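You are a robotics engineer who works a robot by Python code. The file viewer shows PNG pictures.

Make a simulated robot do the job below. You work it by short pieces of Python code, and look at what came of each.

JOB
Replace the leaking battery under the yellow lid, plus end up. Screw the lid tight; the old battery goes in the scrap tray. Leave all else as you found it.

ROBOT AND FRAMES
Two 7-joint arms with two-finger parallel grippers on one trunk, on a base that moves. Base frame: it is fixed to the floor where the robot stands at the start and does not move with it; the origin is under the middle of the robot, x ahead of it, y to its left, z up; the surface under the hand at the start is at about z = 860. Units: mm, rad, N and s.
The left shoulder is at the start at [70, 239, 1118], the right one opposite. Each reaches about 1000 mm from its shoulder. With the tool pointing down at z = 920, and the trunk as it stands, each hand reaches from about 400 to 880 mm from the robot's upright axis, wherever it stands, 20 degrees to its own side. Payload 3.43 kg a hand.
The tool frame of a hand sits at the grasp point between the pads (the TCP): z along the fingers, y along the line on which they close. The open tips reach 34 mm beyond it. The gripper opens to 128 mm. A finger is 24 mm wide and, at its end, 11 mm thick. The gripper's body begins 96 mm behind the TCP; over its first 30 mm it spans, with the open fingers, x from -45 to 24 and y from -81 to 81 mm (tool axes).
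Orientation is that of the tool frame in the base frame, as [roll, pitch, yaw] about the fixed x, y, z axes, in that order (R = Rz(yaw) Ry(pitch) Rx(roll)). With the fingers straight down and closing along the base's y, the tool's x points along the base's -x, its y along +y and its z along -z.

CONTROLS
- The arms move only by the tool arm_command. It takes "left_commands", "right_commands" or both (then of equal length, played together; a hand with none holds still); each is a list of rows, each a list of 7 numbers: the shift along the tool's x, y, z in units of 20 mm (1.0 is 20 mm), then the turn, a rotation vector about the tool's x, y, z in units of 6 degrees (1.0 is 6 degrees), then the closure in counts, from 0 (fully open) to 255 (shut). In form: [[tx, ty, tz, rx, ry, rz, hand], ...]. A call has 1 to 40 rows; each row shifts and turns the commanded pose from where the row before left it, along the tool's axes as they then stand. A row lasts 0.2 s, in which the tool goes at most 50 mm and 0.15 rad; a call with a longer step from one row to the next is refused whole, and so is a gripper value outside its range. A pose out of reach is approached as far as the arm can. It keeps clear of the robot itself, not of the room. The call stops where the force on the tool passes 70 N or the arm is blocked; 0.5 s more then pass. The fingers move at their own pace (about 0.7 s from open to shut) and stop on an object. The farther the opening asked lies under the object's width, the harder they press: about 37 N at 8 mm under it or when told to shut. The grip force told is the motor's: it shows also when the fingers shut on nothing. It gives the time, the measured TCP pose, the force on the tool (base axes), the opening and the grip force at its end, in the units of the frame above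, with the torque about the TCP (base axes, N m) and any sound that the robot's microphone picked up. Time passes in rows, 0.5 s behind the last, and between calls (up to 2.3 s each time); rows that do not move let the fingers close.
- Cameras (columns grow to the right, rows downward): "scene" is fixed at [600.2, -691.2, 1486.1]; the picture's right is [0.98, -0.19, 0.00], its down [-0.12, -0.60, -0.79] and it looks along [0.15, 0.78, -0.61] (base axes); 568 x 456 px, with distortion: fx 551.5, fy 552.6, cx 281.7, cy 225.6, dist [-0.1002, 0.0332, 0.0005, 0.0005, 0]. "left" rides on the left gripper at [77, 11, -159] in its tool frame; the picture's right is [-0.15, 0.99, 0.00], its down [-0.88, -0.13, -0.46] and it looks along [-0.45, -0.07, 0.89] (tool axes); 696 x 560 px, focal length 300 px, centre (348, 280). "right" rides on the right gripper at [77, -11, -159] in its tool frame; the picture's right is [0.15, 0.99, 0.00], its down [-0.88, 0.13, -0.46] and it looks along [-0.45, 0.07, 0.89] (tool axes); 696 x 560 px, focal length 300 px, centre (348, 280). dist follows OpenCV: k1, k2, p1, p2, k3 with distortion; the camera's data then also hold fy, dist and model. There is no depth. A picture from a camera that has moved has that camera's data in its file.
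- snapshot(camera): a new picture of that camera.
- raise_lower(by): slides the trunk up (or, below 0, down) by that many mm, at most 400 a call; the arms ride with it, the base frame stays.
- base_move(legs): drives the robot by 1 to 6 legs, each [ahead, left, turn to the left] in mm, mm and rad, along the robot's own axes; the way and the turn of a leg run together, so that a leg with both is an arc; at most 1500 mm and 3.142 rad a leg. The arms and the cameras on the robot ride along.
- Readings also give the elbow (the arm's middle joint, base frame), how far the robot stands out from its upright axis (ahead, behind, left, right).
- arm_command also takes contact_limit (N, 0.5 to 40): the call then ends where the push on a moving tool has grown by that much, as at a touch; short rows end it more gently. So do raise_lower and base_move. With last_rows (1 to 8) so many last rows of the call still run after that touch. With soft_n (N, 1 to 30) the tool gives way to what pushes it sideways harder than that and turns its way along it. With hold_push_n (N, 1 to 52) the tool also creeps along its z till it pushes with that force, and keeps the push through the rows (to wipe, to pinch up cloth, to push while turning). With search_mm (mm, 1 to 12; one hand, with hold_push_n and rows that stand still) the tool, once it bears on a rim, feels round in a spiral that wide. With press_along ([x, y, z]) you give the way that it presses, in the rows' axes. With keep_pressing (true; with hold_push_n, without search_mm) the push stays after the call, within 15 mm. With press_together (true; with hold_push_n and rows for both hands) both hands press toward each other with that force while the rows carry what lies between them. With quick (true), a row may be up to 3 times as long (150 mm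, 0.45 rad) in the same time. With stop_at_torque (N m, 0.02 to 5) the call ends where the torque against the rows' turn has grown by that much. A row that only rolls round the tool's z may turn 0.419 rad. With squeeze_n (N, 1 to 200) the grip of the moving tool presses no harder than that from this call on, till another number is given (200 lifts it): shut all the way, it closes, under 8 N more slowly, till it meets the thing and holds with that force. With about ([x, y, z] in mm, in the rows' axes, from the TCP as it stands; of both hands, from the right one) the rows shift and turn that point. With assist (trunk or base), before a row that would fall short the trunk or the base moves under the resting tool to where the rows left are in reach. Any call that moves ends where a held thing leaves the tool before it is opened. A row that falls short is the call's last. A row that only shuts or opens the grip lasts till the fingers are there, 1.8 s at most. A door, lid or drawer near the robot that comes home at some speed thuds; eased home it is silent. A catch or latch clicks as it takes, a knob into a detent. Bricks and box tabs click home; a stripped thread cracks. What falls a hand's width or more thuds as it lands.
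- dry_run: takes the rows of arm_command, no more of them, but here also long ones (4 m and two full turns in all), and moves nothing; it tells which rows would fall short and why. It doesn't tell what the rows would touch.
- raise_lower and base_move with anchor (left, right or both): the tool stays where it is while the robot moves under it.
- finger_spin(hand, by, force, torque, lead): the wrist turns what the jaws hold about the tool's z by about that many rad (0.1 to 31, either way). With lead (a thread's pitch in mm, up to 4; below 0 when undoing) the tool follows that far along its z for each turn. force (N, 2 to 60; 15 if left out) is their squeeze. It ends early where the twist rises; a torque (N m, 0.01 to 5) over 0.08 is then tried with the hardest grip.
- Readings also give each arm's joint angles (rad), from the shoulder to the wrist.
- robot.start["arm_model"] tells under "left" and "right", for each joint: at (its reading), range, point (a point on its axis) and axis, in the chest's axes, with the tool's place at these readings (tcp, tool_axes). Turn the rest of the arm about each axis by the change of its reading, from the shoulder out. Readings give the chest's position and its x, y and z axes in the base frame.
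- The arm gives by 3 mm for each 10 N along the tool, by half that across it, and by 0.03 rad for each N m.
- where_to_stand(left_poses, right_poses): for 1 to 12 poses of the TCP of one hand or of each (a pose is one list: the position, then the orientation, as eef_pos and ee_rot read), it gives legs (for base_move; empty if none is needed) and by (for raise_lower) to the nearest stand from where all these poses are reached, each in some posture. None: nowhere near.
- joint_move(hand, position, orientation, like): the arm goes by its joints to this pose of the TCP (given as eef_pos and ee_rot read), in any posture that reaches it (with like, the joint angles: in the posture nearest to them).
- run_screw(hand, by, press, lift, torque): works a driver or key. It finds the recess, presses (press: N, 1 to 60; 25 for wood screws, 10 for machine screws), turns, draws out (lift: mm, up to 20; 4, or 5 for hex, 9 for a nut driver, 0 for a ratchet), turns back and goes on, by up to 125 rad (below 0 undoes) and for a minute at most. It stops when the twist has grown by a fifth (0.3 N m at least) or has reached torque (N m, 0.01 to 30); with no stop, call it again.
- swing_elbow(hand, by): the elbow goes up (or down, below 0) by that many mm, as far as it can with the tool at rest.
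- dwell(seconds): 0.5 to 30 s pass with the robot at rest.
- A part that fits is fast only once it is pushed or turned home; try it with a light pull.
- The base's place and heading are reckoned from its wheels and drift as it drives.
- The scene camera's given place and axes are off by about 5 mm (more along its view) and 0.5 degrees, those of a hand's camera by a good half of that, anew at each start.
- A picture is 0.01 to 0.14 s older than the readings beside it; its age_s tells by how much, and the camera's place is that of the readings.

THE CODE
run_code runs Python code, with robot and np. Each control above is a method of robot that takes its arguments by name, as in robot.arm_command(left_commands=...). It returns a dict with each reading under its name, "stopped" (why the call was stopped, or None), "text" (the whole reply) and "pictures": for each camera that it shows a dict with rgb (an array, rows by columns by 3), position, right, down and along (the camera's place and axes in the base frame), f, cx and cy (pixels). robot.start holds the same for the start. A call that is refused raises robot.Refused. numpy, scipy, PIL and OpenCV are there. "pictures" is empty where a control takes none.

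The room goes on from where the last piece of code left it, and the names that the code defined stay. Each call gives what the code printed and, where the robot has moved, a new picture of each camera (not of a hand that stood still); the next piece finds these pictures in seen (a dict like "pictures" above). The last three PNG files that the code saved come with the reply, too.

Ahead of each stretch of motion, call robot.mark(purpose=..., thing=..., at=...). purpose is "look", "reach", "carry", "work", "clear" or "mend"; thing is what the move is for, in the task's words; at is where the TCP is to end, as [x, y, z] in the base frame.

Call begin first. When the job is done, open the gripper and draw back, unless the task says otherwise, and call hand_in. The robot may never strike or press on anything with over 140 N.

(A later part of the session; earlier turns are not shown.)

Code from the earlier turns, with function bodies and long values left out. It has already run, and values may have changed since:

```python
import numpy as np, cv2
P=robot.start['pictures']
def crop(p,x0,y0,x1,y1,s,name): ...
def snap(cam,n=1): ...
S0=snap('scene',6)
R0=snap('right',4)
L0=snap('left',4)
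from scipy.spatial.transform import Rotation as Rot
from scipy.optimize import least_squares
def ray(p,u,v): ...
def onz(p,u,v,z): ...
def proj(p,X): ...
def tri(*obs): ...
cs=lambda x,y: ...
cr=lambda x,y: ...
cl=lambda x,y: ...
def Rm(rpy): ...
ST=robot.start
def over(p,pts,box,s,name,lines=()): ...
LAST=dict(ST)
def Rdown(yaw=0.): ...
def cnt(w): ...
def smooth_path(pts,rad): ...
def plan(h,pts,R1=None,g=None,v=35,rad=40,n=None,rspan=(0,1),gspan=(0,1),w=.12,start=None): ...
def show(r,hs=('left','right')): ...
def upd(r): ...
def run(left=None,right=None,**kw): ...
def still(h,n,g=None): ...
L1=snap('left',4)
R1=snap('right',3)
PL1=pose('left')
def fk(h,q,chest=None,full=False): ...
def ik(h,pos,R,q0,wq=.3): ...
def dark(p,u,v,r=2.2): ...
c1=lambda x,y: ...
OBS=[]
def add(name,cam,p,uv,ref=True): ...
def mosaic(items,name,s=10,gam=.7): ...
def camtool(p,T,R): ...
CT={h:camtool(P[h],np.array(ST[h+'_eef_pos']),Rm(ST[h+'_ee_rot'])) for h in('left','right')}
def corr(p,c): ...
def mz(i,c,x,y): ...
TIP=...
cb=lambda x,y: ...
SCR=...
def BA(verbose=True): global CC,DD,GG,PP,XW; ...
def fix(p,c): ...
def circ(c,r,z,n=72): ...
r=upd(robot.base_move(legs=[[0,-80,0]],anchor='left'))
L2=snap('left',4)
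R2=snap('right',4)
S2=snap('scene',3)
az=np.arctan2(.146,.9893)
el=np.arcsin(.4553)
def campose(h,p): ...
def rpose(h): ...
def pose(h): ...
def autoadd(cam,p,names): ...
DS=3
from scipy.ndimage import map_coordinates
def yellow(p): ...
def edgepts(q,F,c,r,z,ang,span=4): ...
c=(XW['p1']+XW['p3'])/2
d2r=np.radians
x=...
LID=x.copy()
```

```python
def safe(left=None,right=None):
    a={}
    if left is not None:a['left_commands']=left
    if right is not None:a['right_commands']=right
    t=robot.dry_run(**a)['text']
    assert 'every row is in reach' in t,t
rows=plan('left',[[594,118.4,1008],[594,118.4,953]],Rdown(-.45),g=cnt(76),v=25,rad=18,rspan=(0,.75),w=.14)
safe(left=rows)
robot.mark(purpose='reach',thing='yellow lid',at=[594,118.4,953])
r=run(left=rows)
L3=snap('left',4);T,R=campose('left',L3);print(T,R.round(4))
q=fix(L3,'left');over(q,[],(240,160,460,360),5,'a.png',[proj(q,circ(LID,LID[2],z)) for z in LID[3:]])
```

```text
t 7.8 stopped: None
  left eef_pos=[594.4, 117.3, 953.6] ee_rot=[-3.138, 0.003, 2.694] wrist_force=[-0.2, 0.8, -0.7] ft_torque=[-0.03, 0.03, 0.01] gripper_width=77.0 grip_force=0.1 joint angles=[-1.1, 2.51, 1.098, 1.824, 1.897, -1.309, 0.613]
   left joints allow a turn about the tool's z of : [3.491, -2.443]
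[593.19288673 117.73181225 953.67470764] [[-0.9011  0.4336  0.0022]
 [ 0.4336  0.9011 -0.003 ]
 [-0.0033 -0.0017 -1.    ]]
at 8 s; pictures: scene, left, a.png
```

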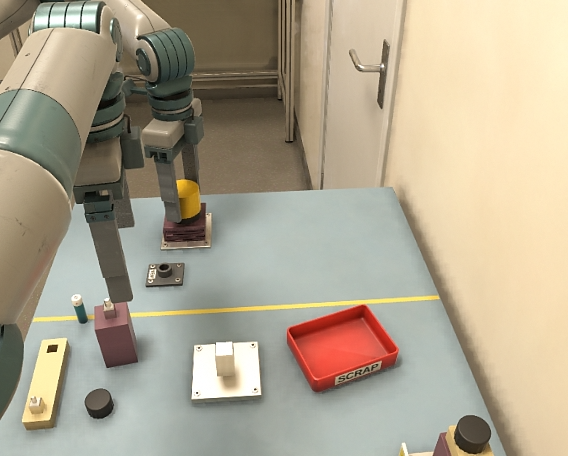

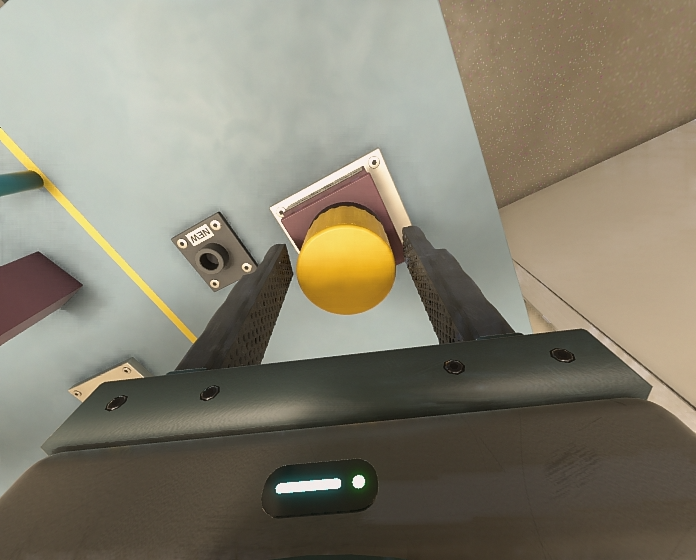

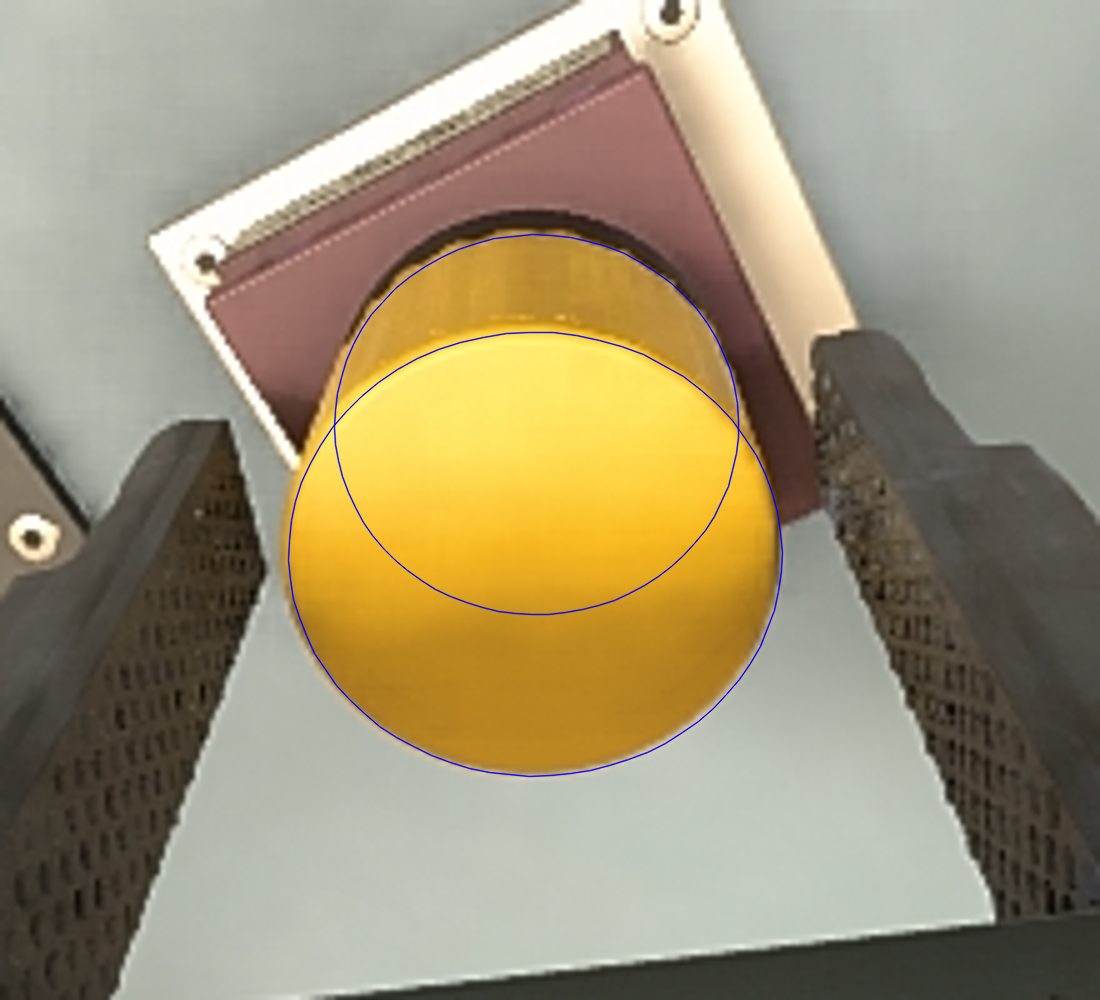

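```python
robot.mark(purpose='work',thing='yellow lid',at=[593.5,118,960])
r=upd(robot.finger_spin(hand='left',by=-14,force=30,torque=2.0,lead=-3));print(r['text'])
L4=snap('left',4);S4=snap('scene',4);T,R=campose('left',L4);print(T,R.round(4))
q=fix(S4,'scene');over(q,[],(140,150,235,260),9,'a.png',[proj(q,circ(LID,LID[2],z)) for z in LID[3:]])
```

```text
time: 42.4
left_eef_pos: [594.4, 118.9, 961.3]
left_ee_rot: [-3.135, 0.005, -2.162]
left_wrist_force: [-0.2, -0.3, -0.9]
left_mean force: [-0.41, 0.28, -1.9]
left_ft_torque: [0.0, 0.01, -0.02]
left_gripper_width: 71.5
left_grip_force: 0.0
left_joint angles: [-0.988, 2.557, 0.948, 1.824, 1.979, -1.208, 1.995]
left_elbow: [388.6, 372.8, 1304.0]
right_eef_pos: [517.8, -153.5, 1072.1]
right_ee_rot: [-3.14, -0.002, 3.142]
right_wrist_force: [0.4, -0.7, 0.0]
right_mean force: [-0.16, -0.13, -0.02]
right_ft_torque: [0.02, 0.0, -0.03]
right_gripper_width: 127.7
right_grip_force: 0.1
right_joint angles: [1.943, 0.461, -1.511, 1.874, -1.187, 1.679, -1.695]
right_elbow: [439.8, -481.8, 1264.0]
trunk travel left (down, up): [-596.0, 344.0]
robot x, y, heading: [-1.3, -80.0, -0.002]
stands out: [660.0, 299.0, 538.0, 465.0]
chest position: [4.3, -79.3, 1115.3]
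chest axes: [[1.0, -0.0002, -0.0045], [0.0002, 1.0, -0.0004], [0.0045, 0.0004, 1.0]]
fingers rolled: -13.998
strokes: 6
[593.03733202 118.25771731 961.33338508] [[-5.584e-01 -8.296e-01  9.400e-03]
 [-8.296e-01  5.584e-01  6.000e-04]
 [-5.800e-03 -7.400e-03 -1.000e+00]]
at 42 s; pictures: scene, left, a.png
```

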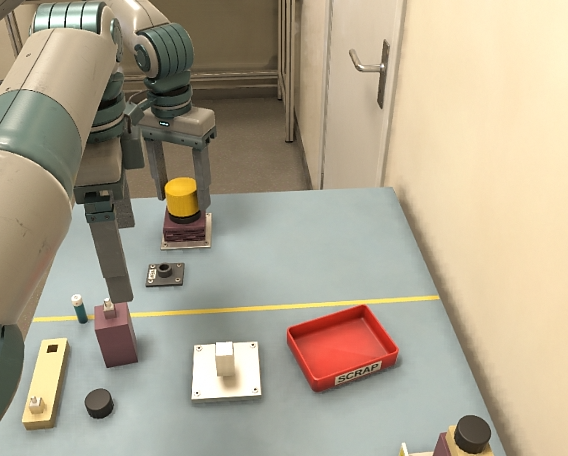

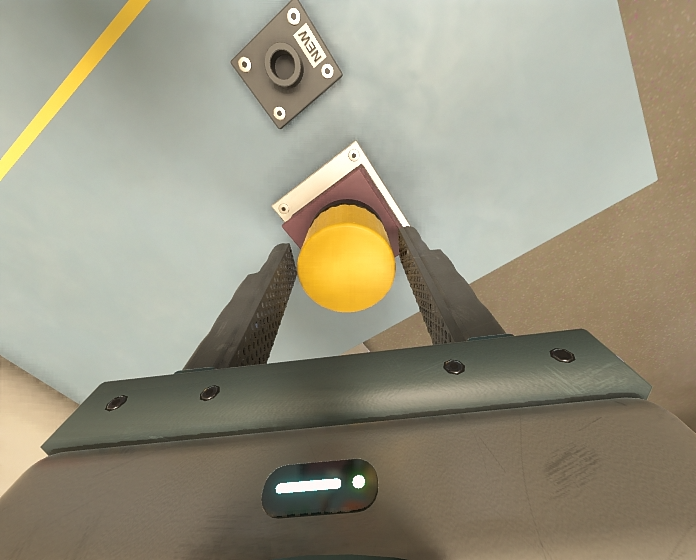

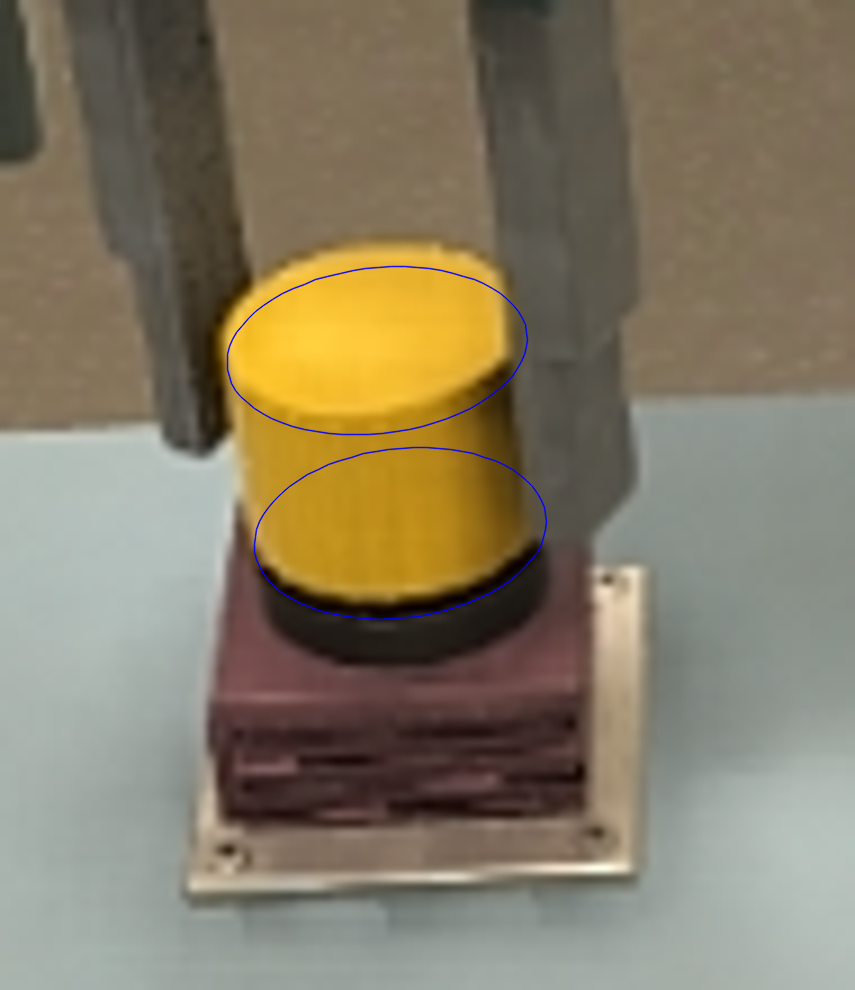

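```python
autoadd('left',L3,['n1','n2','n3','n4','p1','p2'])
XW['p4']=XW['p1']+XW['p3']-XW['p2']
autoadd('left',L4,['n1','n2','n3','n4','p1','p4'])
add('p4','scene',S0,(150+676/12-.5,170+876/12-.5))
BA();print('plate centre',(XW['p1']+XW['p3']+XW['p2']+XW['p4'])/4)
def fitlid(x,views):
    x=np.array(x,float)
    for it in range(2):
        E=[]
        for p,k,top,bot in views:
            q=fix(p,k);F=yellow(p)
            E+=[(q,3,edgepts(q,F,x,x[2],x[3],d2r(np.linspace(*top,25)),3)),(q,4,edgepts(q,F,x,x[2],x[4],d2r(np.linspace(*bot,15)),3))]
        f=lambda x:np.array([np.linalg.norm(onz(q,*uv,x[i])[:2]-x[:2])-x[2] for q,i,U in E for uv in U])
        s_=least_squares(f,x,loss='soft_l1',f_scale=.4);x=s_.x
    print('lid',x.round(2),s_.fun.std().round(2));return x
LID=fitlid(LID,[(L2,'left',(-95,70),(135,205)),(L3,'left',(-115,45),(110,180)),(S2,'scene',(15,165),(215,325))])
LID4=fitlid(LID+[0,0,0,4.5,4.5],[(L4,'left',(-30,130),(195,265)),(S4,'scene',(55,115),(215,300))])
print({k:r[k] for k in r if k not in ST})
```

```text
n1 [182.2 244.2] [-0.72 -0.71]
n2 [215.5 225.7] [-0.66 -0.81]
n3 [246.7 268. ] [-0.72 -0.7 ]
n4 [214.9 284.2] [-0.9 -0.7]
p1 [281.3 212.8] [-0.52 -0.66]
p2 [374.1 162.8] [-0.13 -0.24]
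n1 [291.3  17.9] [ 0.14 -1.73]
n2 [325.1  72.4] [ 1.31 -0.23]
n3 [277.5 114.4] [ 1.56 -0.51]
n4 [242.6  66.1] [ 1.39 -0.61]
p1 [351.7 156.4] [ 1.49 -0.84]
p4 [281.9 209.7] [ 1.23 -1.11]
rms 0.8639404580928454 max 2.3410841562005253 15
scene [ 2.77 -0.69  5.63] [-0.34  0.25  0.04]
left [2.43 1.38 2.7 ] [ 0.05 -0.09 -0.06]
right [ 2.89 -0.17 -2.44] [-0.07 -0.07 -0.  ]
[  11.52   33.94    0.6    20.6  -102.64   30.39   55.34] [-0.45  0.05] [-0.5725 -0.8556  0.0012]
{'bt': [421.3, -69.1, 909.2], 'n1': [525.6, -8.0, 866.8], 'n2': [529.9, 28.2, 866.8], 'n3': [573.5, 23.0, 866.8], 'n4': [569.3, -12.8, 866.8], 'p1': [552.3, 80.8, 866.6], 'p2': [562.7, 164.2, 866.6], 'p3': [634.0, 155.5, 866.5], 'p4': [623.3, 72.1, 866.5]}
plate centre [593.07136636 118.14641356 866.5401573 ]
lid [593.45 118.33  28.66 953.76 910.76] 0.36
lid [592.6  118.63  28.79 958.26 914.82] 0.4
{'left_mean force': [-0.41, 0.28, -1.9], 'right_mean force': [-0.16, -0.13, -0.02], 'fingers rolled': -13.998, 'strokes': 6}
at 42 s; pictures: none, as the robot has not moved
```

```python
robot.mark(purpose='work',thing='yellow lid',at=[593,118.3,968])
r=run(left=still('left',1,255),squeeze_n=30)
TG,RG=pose('left');print(TG)
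r=run(left=[[0,0,-.075,0,0,0,255]]*4,contact_limit=7)
print(pose('left')[0])
```

```text
t 43.3 stopped: None
  left eef_pos=[593.9, 119.3, 961.2] ee_rot=[-3.135, 0.005, -2.162] wrist_force=[0.7, 0.4, 0.1] ft_torque=[0.0, 0.0, 0.0] gripper_width=56.5 grip_force=28.5 joint angles=[-0.988, 2.557, 0.948, 1.826, 1.981, -1.208, 1.995]
   left_mean force : [0.19, 0.48, 0.23]
   right_mean force : [0.3, -0.03, 0.07]
   left joints allow a turn about the tool's z of : [5.061, -0.873]
[592.60493159 118.7053618  961.16934463]
t 44.6 stopped: stopped in row 4 (left hand): the force on the tool changed by as much as was asked; the commanded pose now lies on the row's line, as far along as the tool got
  left eef_pos=[593.9, 119.3, 961.2] ee_rot=[-3.135, 0.005, -2.162] wrist_force=[-0.3, 0.4, -0.6] ft_torque=[0.05, 0.0, 0.0] gripper_width=56.5 grip_force=29.2 joint angles=[-0.986, 2.559, 0.944, 1.826, 1.983, -1.206, 1.993]
   left joints allow a turn about the tool's z of : [5.061, -0.873]
   stopped in row 4 (left hand) : the force on the tool changed by as much as was asked; the commanded pose now lies on the row's line, as far along as the tool got
[592.55386189 118.7018292  961.25079002]
at 45 s; pictures: scene, left
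```

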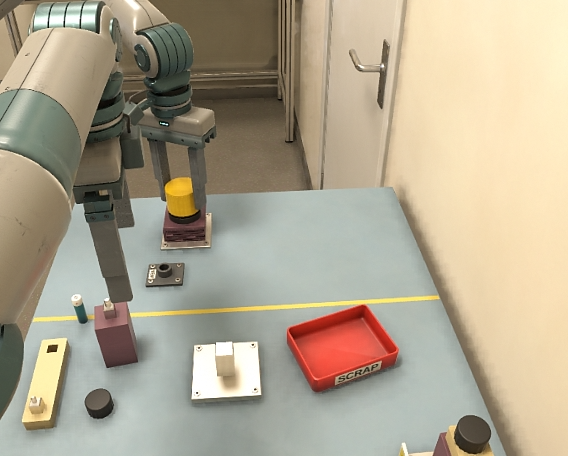

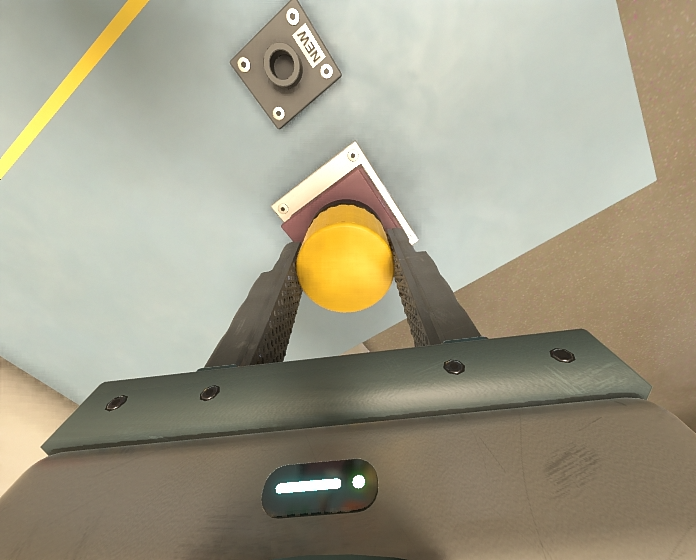

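```python
robot.mark(purpose='work',thing='yellow lid',at=[592.6,118.6,966])
r=upd(robot.finger_spin(hand='left',by=-12,force=30,torque=2.0,lead=-2));print(r['text'])
L5=snap('left',4);S5=snap('scene',4);T,R=campose('left',L5);print(T,R.round(4))
q=fix(S5,'scene');over(q,[],(140,150,235,260),9,'a.png',[proj(q,circ(LID,LID[2],z)) for z in LID[3:]])
```

```text
time: 65.0
left_eef_pos: [592.1, 118.0, 966.0]
left_ee_rot: [-3.138, 0.009, -1.33]
left_wrist_force: [-0.1, 0.4, -0.3]
left_ft_torque: [-0.01, 0.03, -0.03]
left_gripper_width: 56.4
left_grip_force: 27.1
left_joint angles: [-0.993, 2.557, 0.969, 1.815, 1.983, -1.239, 2.827]
left_elbow: [392.6, 373.6, 1302.8]
right_eef_pos: [517.6, -153.4, 1072.3]
right_ee_rot: [-3.14, -0.002, 3.142]
right_wrist_force: [-0.2, -0.3, -0.3]
right_ft_torque: [0.0, -0.01, 0.01]
right_gripper_width: 127.7
right_grip_force: 0.1
right_joint angles: [1.943, 0.459, -1.511, 1.874, -1.185, 1.681, -1.696]
right_elbow: [440.7, -478.8, 1261.4]
trunk travel left (down, up): [-595.0, 345.0]
robot x, y, heading: [-1.3, -79.9, -0.002]
stands out: [662.0, 299.0, 538.0, 465.0]
chest position: [4.1, -80.1, 1113.8]
chest axes: [[1.0, -0.0002, -0.0043], [0.0002, 1.0, -0.0004], [0.0043, 0.0004, 1.0]]
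fingers rolled: -2.932
strokes: 5
stopped: it has come off its thread and is still held
[592.37084441 117.66514348 965.7244514 ] [[ 0.2388 -0.9711  0.002 ]
 [-0.971  -0.2387  0.0107]
 [-0.0099 -0.0045 -0.9999]]
at 65 s; pictures: scene, left, a.png
```

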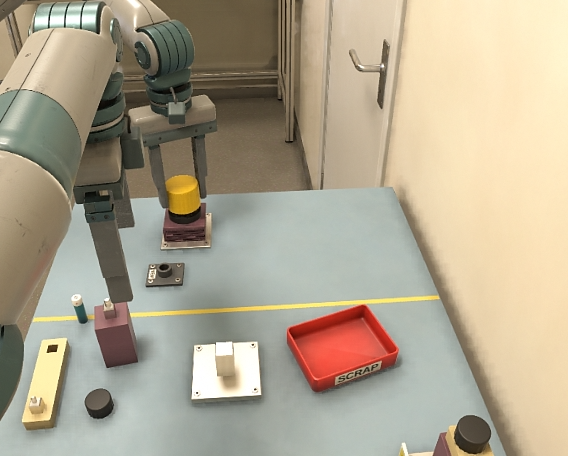

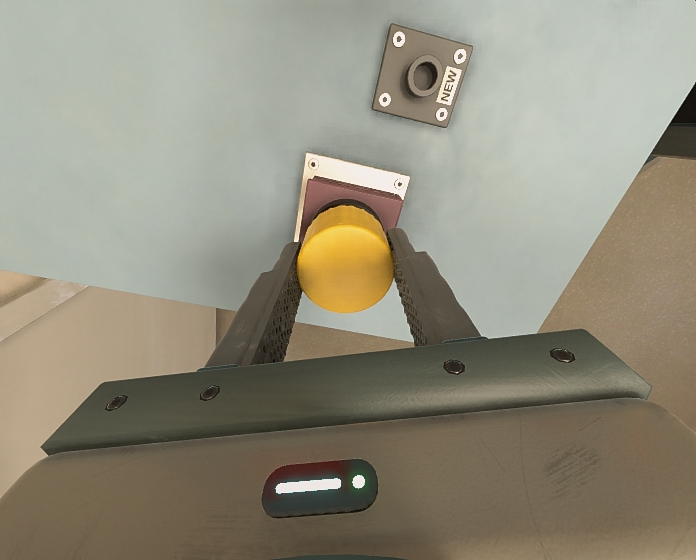

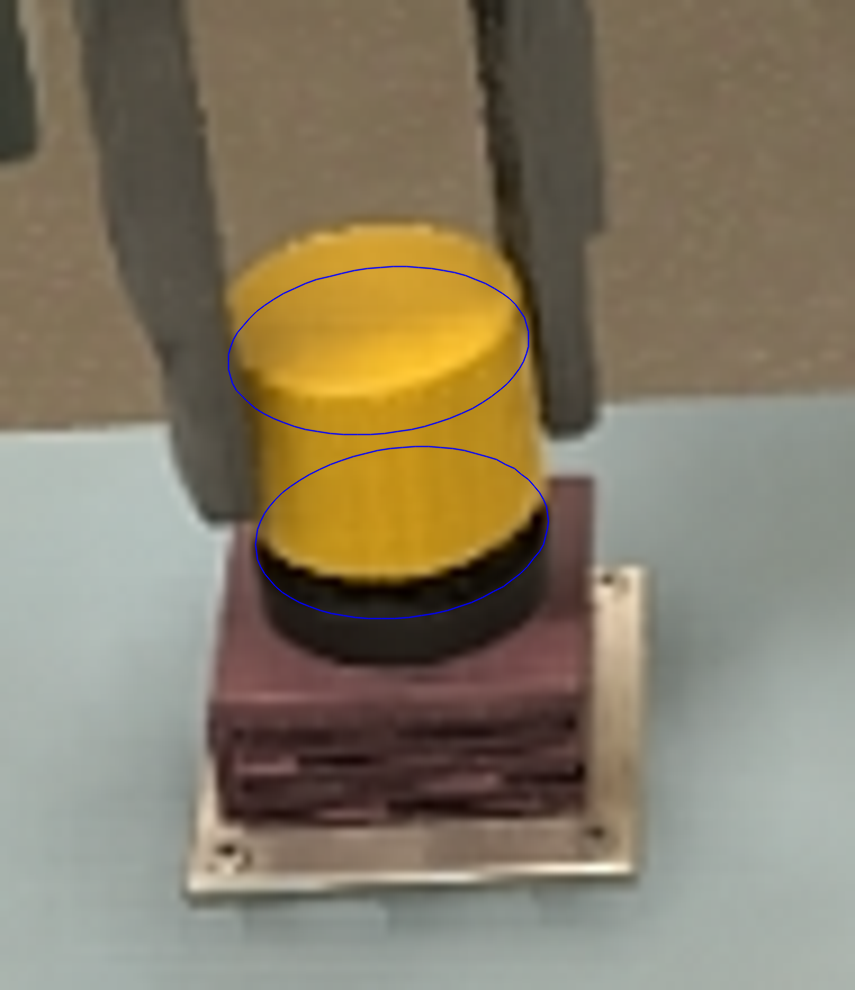

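```python
TOFF,ROFF=campose('left',L5)
l=plan('left',[[TOFF[0],TOFF[1],1040],[560,345,1040]],None,rad=28,n=18)
rr=plan('right',[[560,40,1060],[585,112,1020]],Rdown(0),g=cnt(50),rad=60,n=13)
rr=still('right',9)+rr; l=l+still('left',len(rr)-len(l))
safe(left=l,right=rr)
robot.mark(purpose='carry',thing='yellow lid',at=[560,345,1040])
r=run(left=l,right=rr)
R6=snap('right',4);S6=snap('scene',5);L6=snap('left',4)
crop(R6,280,170,420,310,8,'a.png');crop(S6,150,170,225,260,12,'b.png')
```

```text
t 70.6 stopped: None
  left eef_pos=[559.8, 345.6, 1040.6] ee_rot=[-3.138, 0.007, -1.33] wrist_force=[-0.9, 0.3, -0.2] ft_torque=[-0.03, 0.01, -0.01] gripper_width=56.2 grip_force=29.6 joint angles=[-0.787, 2.131, 0.913, 1.756, 1.946, -1.541, 2.417]
  right eef_pos=[584.9, 113.4, 1020.6] ee_rot=[-3.139, 0.004, 3.14] wrist_force=[-0.1, -0.5, -0.3] ft_torque=[0.0, -0.01, 0.0] gripper_width=52.1 grip_force=0.1 joint angles=[1.852, -0.185, -1.578, 1.138, -1.302, 1.63, -1.81]
   left joints allow a turn about the tool's z of : [5.411, -0.873]
   right joints allow a turn about the tool's z of : [5.061, -1.047]
at 71 s; pictures: scene, right, left, a.png, b.png
```

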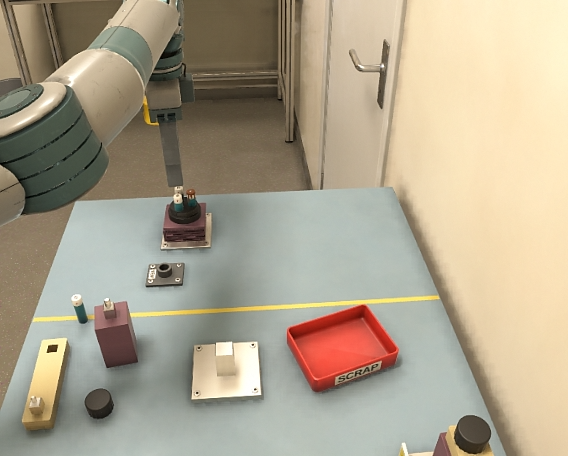

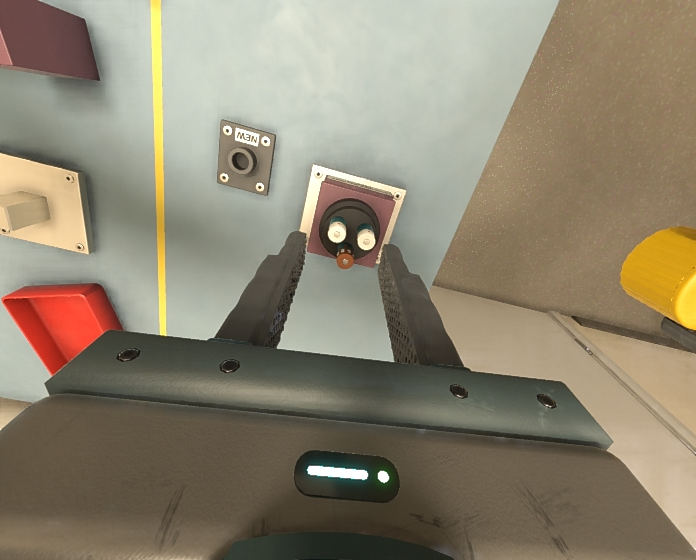

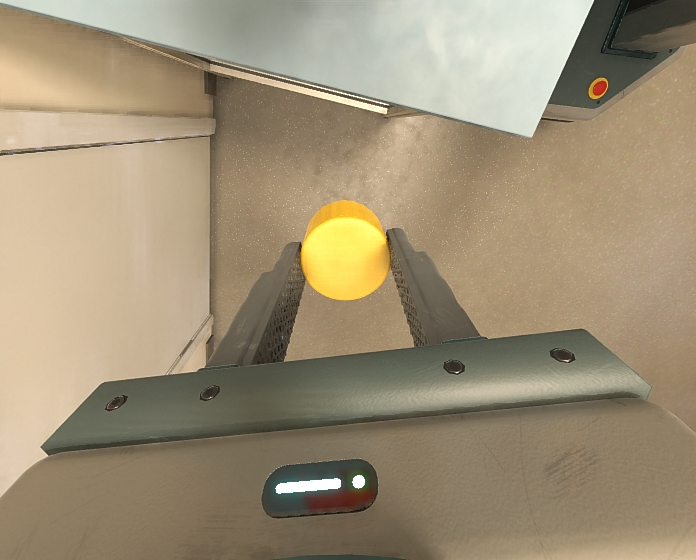

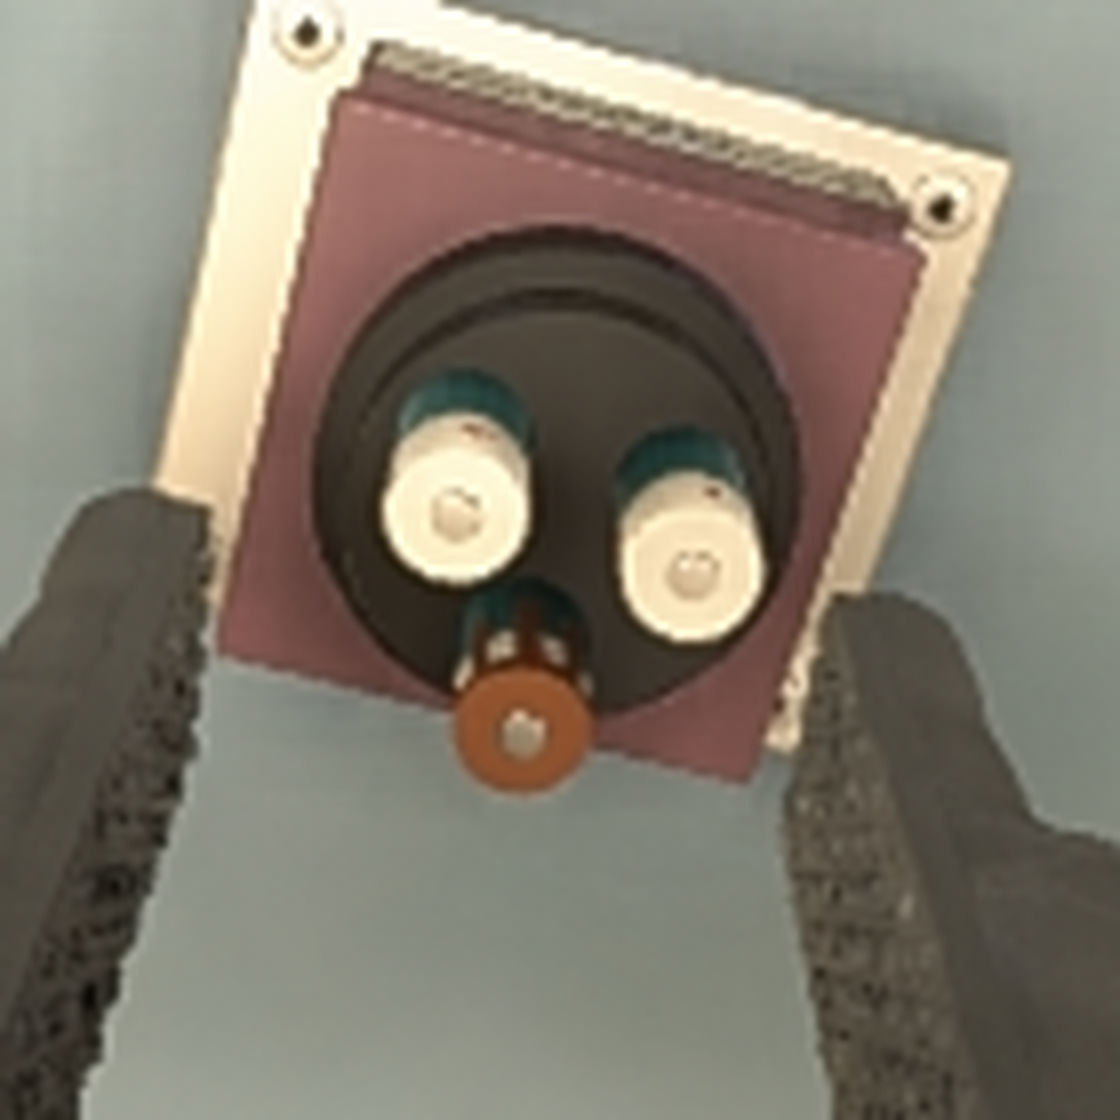

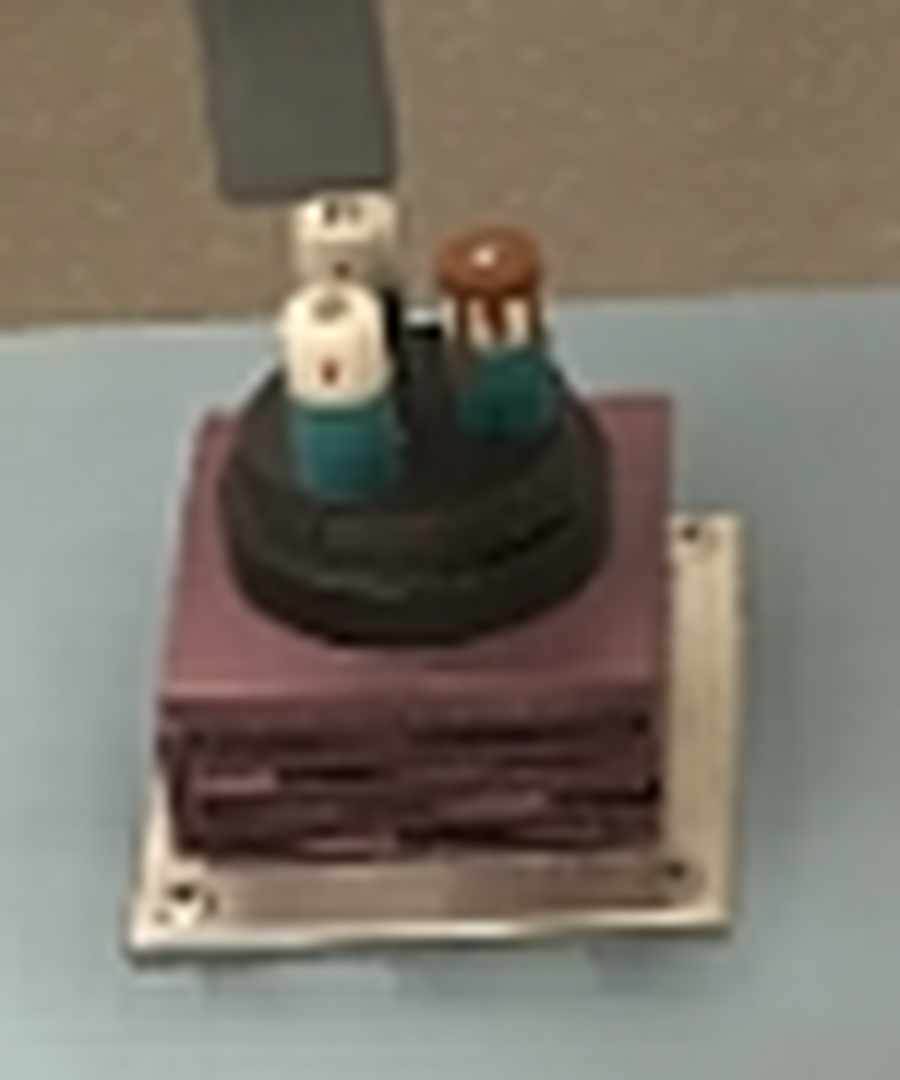

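```python
print(r['text'])
mosaic([(L5,(346,260),(75,75)),(L6,(346,260),(75,75))],'a.png',s=5,gam=1)
crop(R6,600,205,696,365,6,'b.png')
crop(S6,125,70,205,150,10,'c.png')
autoadd('right',R6,['n1','n2','n3','n4','p1','p2'])
autoadd('left',L5,['n1','n2','n3','n4','p1','p4'])
c6=lambda x,y:(280+x/8-.5,170+y/8-.5);s6=lambda x,y:(150+x/12-.5,170+y/12-.5)
for n,a,b in(('bA',(457,511),(332,312)),('bB',(693,573),(345,215)),('bO',(523,731),(489,261))):
    add(n,'right',R6,c6(*a),False);add(n,'scene',S6,s6(*b),False)
BA();print('plate centre',(XW['p1']+XW['p3']+XW['p2']+XW['p4'])/4,(XW['bA']+XW['bB']+XW['bO'])/3)
```

```text
time: 70.6
left_eef_pos: [559.8, 345.6, 1040.6]
left_ee_rot: [-3.138, 0.007, -1.33]
left_wrist_force: [-0.9, 0.3, -0.2]
left_ft_torque: [-0.03, 0.01, -0.01]
left_gripper_width: 56.2
left_grip_force: 29.6
left_joint angles: [-0.787, 2.131, 0.913, 1.756, 1.946, -1.541, 2.417]
left_elbow: [260.8, 508.9, 1278.2]
right_eef_pos: [584.9, 113.4, 1020.6]
right_ee_rot: [-3.139, 0.004, 3.14]
right_wrist_force: [-0.1, -0.5, -0.3]
right_ft_torque: [0.0, -0.01, 0.0]
right_gripper_width: 52.1
right_grip_force: 0.1
right_joint angles: [1.852, -0.185, -1.578, 1.138, -1.302, 1.63, -1.81]
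right_elbow: [467.2, -208.1, 1233.1]
left joints allow a turn about the tool's z of: [5.411, -0.873]
right joints allow a turn about the tool's z of: [5.061, -1.047]
trunk travel left (down, up): [-595.0, 345.0]
robot x, y, heading: [-1.3, -79.9, -0.002]
stands out: [631.0, 299.0, 677.0, 307.0]
chest position: [4.3, -77.2, 1115.7]
chest axes: [[1.0, -0.0001, -0.0041], [0.0001, 1.0, -0.0024], [0.0041, 0.0024, 1.0]]
n1 [227.5 129.4] [-0.54  0.92]
n2 [266.2 140.5] [-1.06  0.64]
n3 [260.2 186.3] [-0.89  0.71]
n4 [224.4 176.8] [-0.71  0.53]
p1 [318.8 173.2] [-0.85  0.5 ]
p2 [398.1 195.8] [-0.9   0.01]
n1 [459.6  55.1] [ 1.07 -0.13]
n2 [440.9 114.2] [-0.09  1.12]
n3 [384.   99.6] [-0.3   0.38]
n4 [398.1  38.9] [ 0.18 -0.68]
p1 [398.8 184. ] [0.24 0.16]
p4 [313.  163.9] [-0.32  0.26]
rms 0.9041261463856421 max 2.450448337907655 59
scene [ 2.16 -1.42  6.37] [-0.35  0.23  0.04]
left [2.43 1.29 2.52] [ 0.02 -0.15 -0.07]
right [ 2.92 -0.17 -2.62] [-0.05 -0.09  0.11]
[  11.54   33.94    0.64   20.78 -102.85   30.36   55.29] [-0.71  0.03] [-6.709e-01 -7.538e-01  5.000e-04]
{'bA': [584.2, 106.0, 948.7], 'bB': [587.4, 130.9, 948.5], 'bO': [607.6, 116.0, 947.9], 'bt': [421.5, -68.9, 909.9], 'n1': [525.6, -7.8, 867.6], 'n2': [530.0, 28.5, 867.5], 'n3': [573.5, 23.1, 867.5], 'n4': [569.3, -12.8, 867.5], 'p1': [552.3, 80.8, 867.3], 'p2': [562.6, 164.0, 867.3], 'p3': [633.8, 155.5, 867.1], 'p4': [623.4, 72.1, 867.2]}
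plate centre [593.03544446 118.11827618 867.21975912] [593.06300825 117.6257939  948.35351327]
at 71 s; pictures: a.png, b.png, c.png
```

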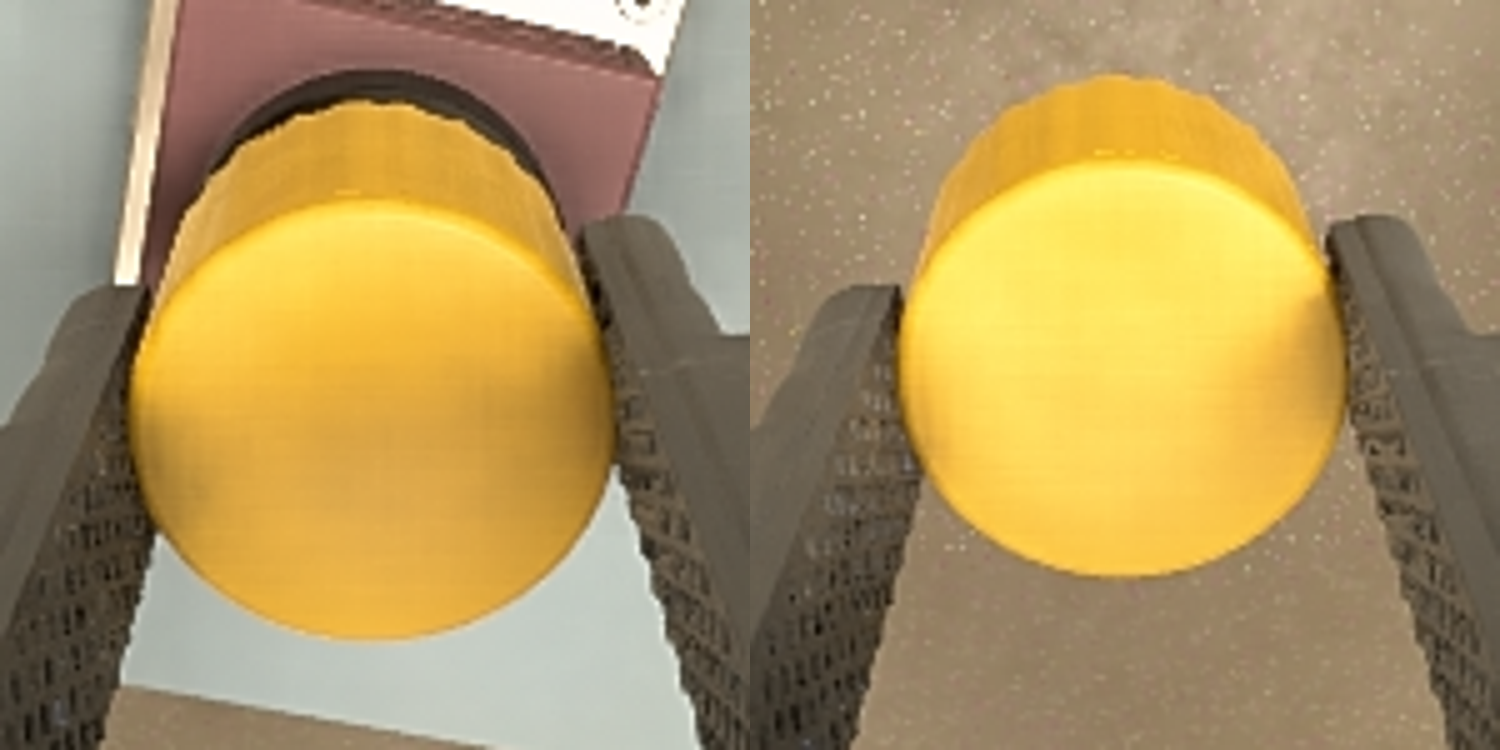

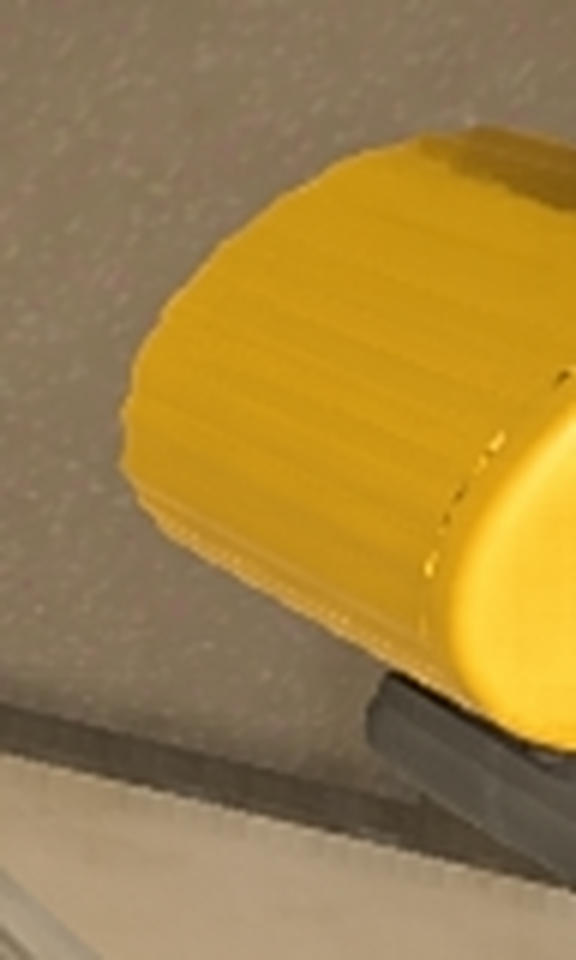

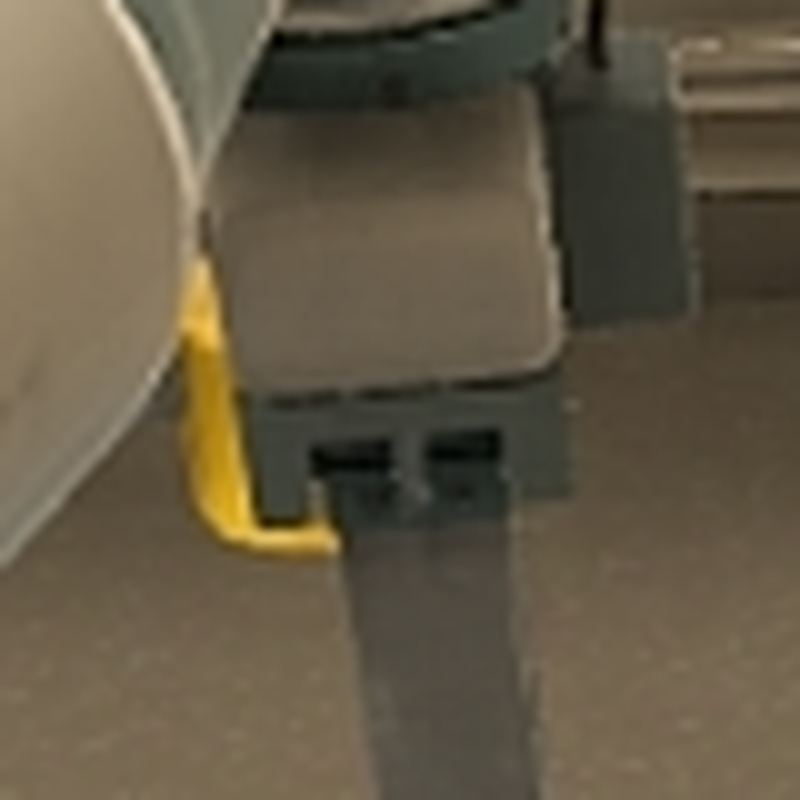

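```python
def totool(q,T,R):
    q=dict(q);q['position']=R.T@(q['position']-T)
    for k in('right','down','along'):q[k]=R.T@q[k]
    return q
def fitheld(views,x0,Rr=28.7,H=43.2):
    # lid frame in the tool frame: origin top centre, z down; x=[x,y,z,tilt about x,tilt about y]
    x=np.array(x0,float)
    fr=lambda x:(x[:3],Rot.from_rotvec([x[3],x[4],0]).as_matrix())
    for it in range(3):
        E=[]
        for q,z,ang in views:
            E.append((q,z*H,edgepts(totool(q,*fr(x)),yellow(q),[0,0],Rr,z*H,d2r(np.linspace(*ang,25)),4)))
        f=lambda x:np.r_[[np.linalg.norm(onz(totool(q,*fr(x)),*uv,z)[:2])-Rr for q,z,U in E for uv in U],x[3]/.01]
        s_=least_squares(f,x,loss='soft_l1',f_scale=.4);x=s_.x
    cov=np.linalg.inv(s_.jac.T@s_.jac)*s_.fun.var()
    print('held',x[:3].round(2),np.degrees(x[3:]).round(2),s_.fun.std().round(2),np.sqrt(np.diag(cov)).round(3));return x
def lview(p): return totool(fix(p,'left'),*campose('left',p))
q5=lview(L5);H5=fitheld([(q5,0,(100,275)),(q5,1,(-40,55))],[0,0,3,0,0])
q6=lview(L6);H6=fitheld([(q6,0,(100,275)),(q6,1,(-40,55))],[0,0,18,0,0])
qr=totool(fix(R6,'right'),*campose('left',L6))
H6b=fitheld([(q6,0,(100,275)),(q6,1,(-40,55)),(qr,1,(-35,85))],H6)
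qq=totool(qr,H6b[:3],Rot.from_rotvec([*H6b[3:],0]).as_matrix())
over(qq,[],(600,205,696,365),6,'a.png',[proj(qq,circ([0,0],28.7,z)) for z in(0,43.2)])
C0=np.array([593.1,117.9])
for p,k,box,s_,nm in((R6,'right',(305,185,395,275),11,'b.png'),(S6,'scene',(158,180,213,230),18,'c.png')):
    q=fix(p,k);q['rgb']=(255*(p['rgb']/255.)**.55).astype(np.uint8)
    over(q,[],box,s_,nm,[proj(q,circ(C0,28.7,910.7)),proj(q,circ(C0,24.5,921))]+[proj(q,circ(XW[b],7.2,z)) for b in('bA','bB','bO') for z in(947,921)])
```

```text
held [-2.43 -0.23  3.95] [0.08 3.52] 0.18 [0.73  0.096 0.607 0.002 0.017]
held [-3.05 -0.48 20.69] [0.27 4.21] 0.22 [1.018 0.15  0.986 0.004 0.024]
held [ 0.72 -0.05 17.09] [ 1.19 -0.39] 0.47 [0.557 0.254 0.423 0.009 0.014]
at 71 s; pictures: a.png, b.png, c.png
```

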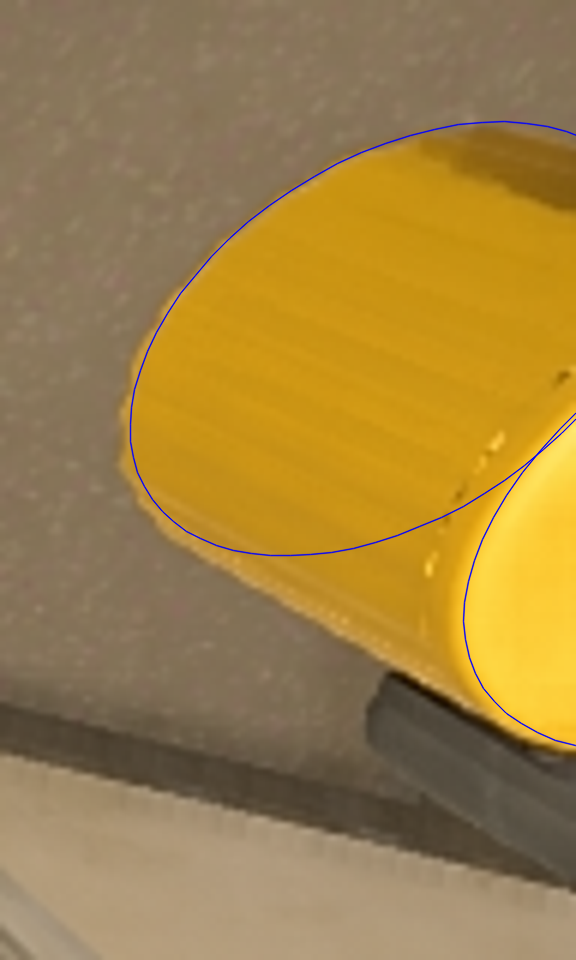

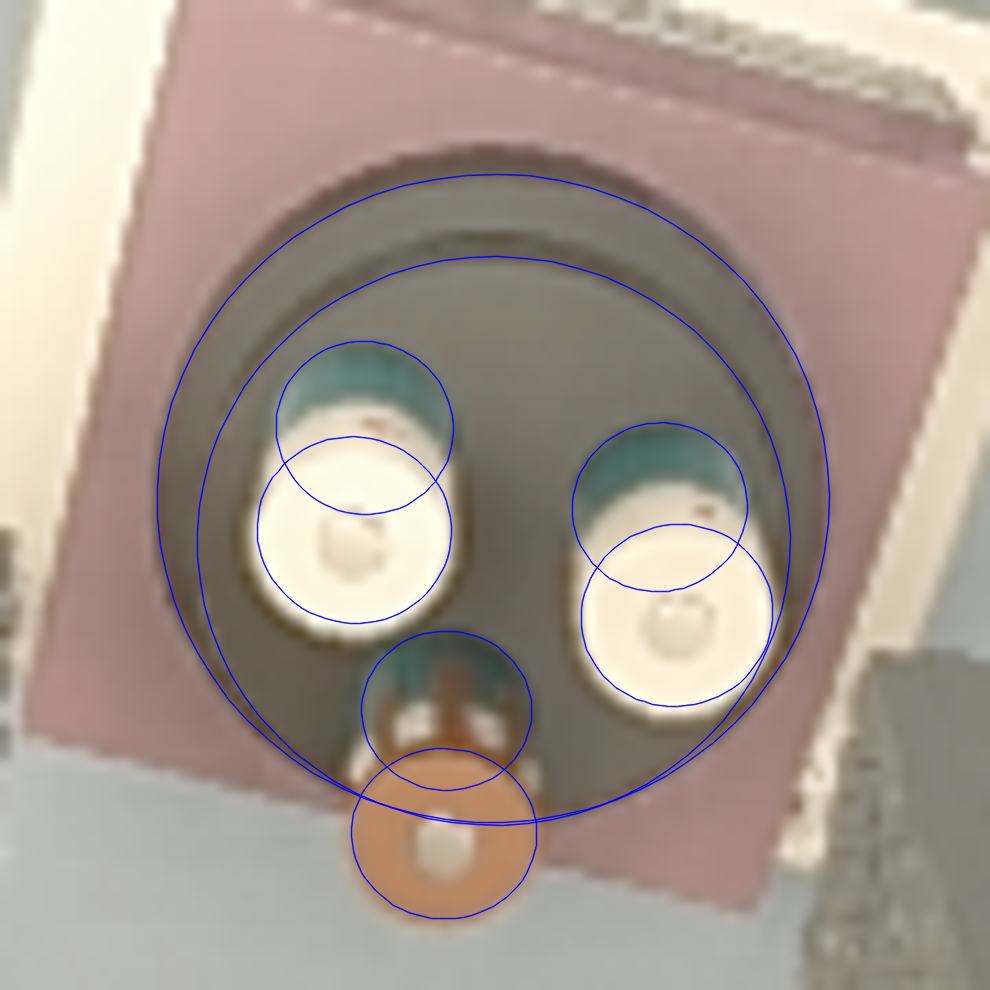

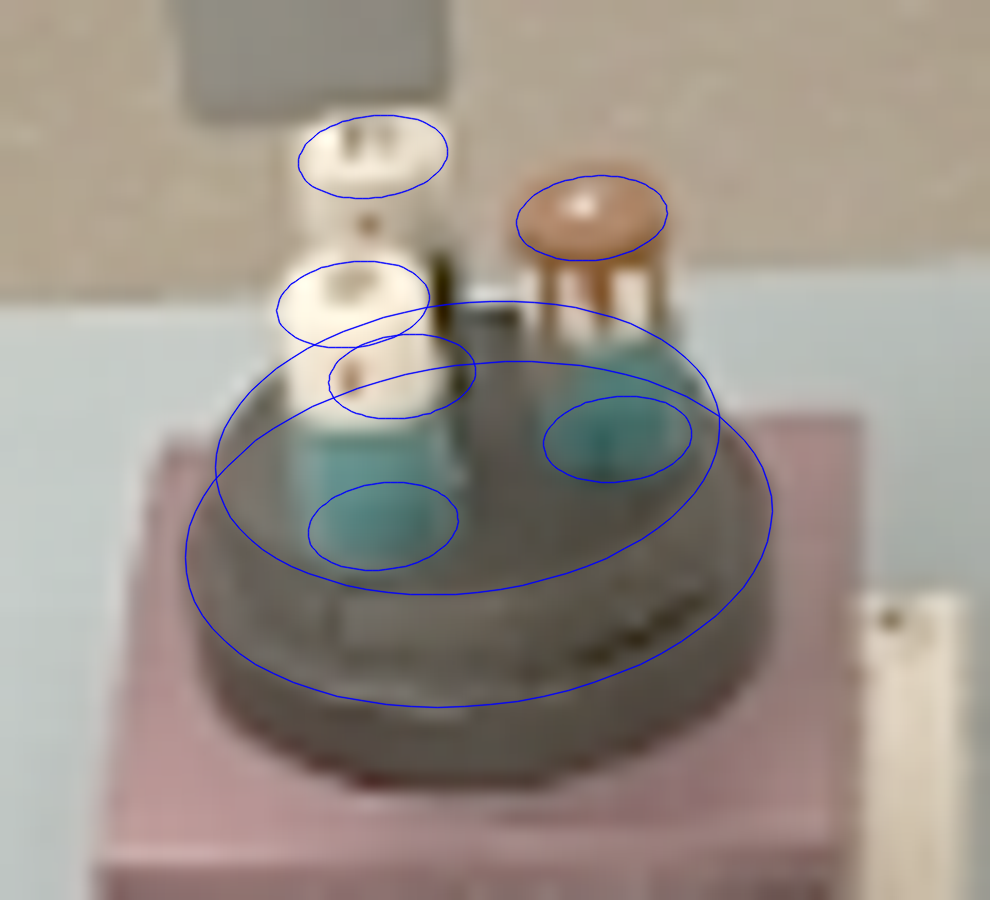

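```python
YW=-.123;er=np.array([np.cos(YW),np.sin(YW)])
WELL=np.array([607.6,116.0]);G=WELL+2*er
rr=plan('right',[[*G,1005],[*G,962]],Rdown(YW),g=cnt(30),v=16,rad=14,rspan=(0,.5),gspan=(0,.5))
safe(right=rr)
robot.mark(purpose='reach',thing='leaking battery',at=[*G,962])
r=run(right=rr)
R7=snap('right',4);S7=snap('scene',4);T,R=campose('right',R7);print(T,R.round(4))
q=fix(R7,'right');over(q,[],(290,190,410,310),8,'a.png',[proj(q,circ(XW[b],7.2,z)) for b in('bA','bB','bO') for z in(947.5,)]);crop(S7,150,160,225,260,10,'b.png')
```

```text
t 72.5 stopped: None
  right eef_pos=[608.5, 115.4, 962.6] ee_rot=[3.141, -0.003, 3.019] wrist_force=[0.7, -0.4, -0.3] ft_torque=[0.0, 0.02, 0.0] gripper_width=29.4 grip_force=0.1 joint angles=[1.768, -0.206, -1.635, 1.075, -1.353, 1.567, -1.745]
   right joints allow a turn about the tool's z of : [4.887, -1.222]
[607.93799041 114.70278206 961.24443665] [[-9.924e-01  1.227e-01 -7.000e-04]
 [ 1.227e-01  9.924e-01  1.000e-03]
 [ 8.000e-04  9.000e-04 -1.000e+00]]
at 73 s; pictures: scene, right, a.png, b.png
```

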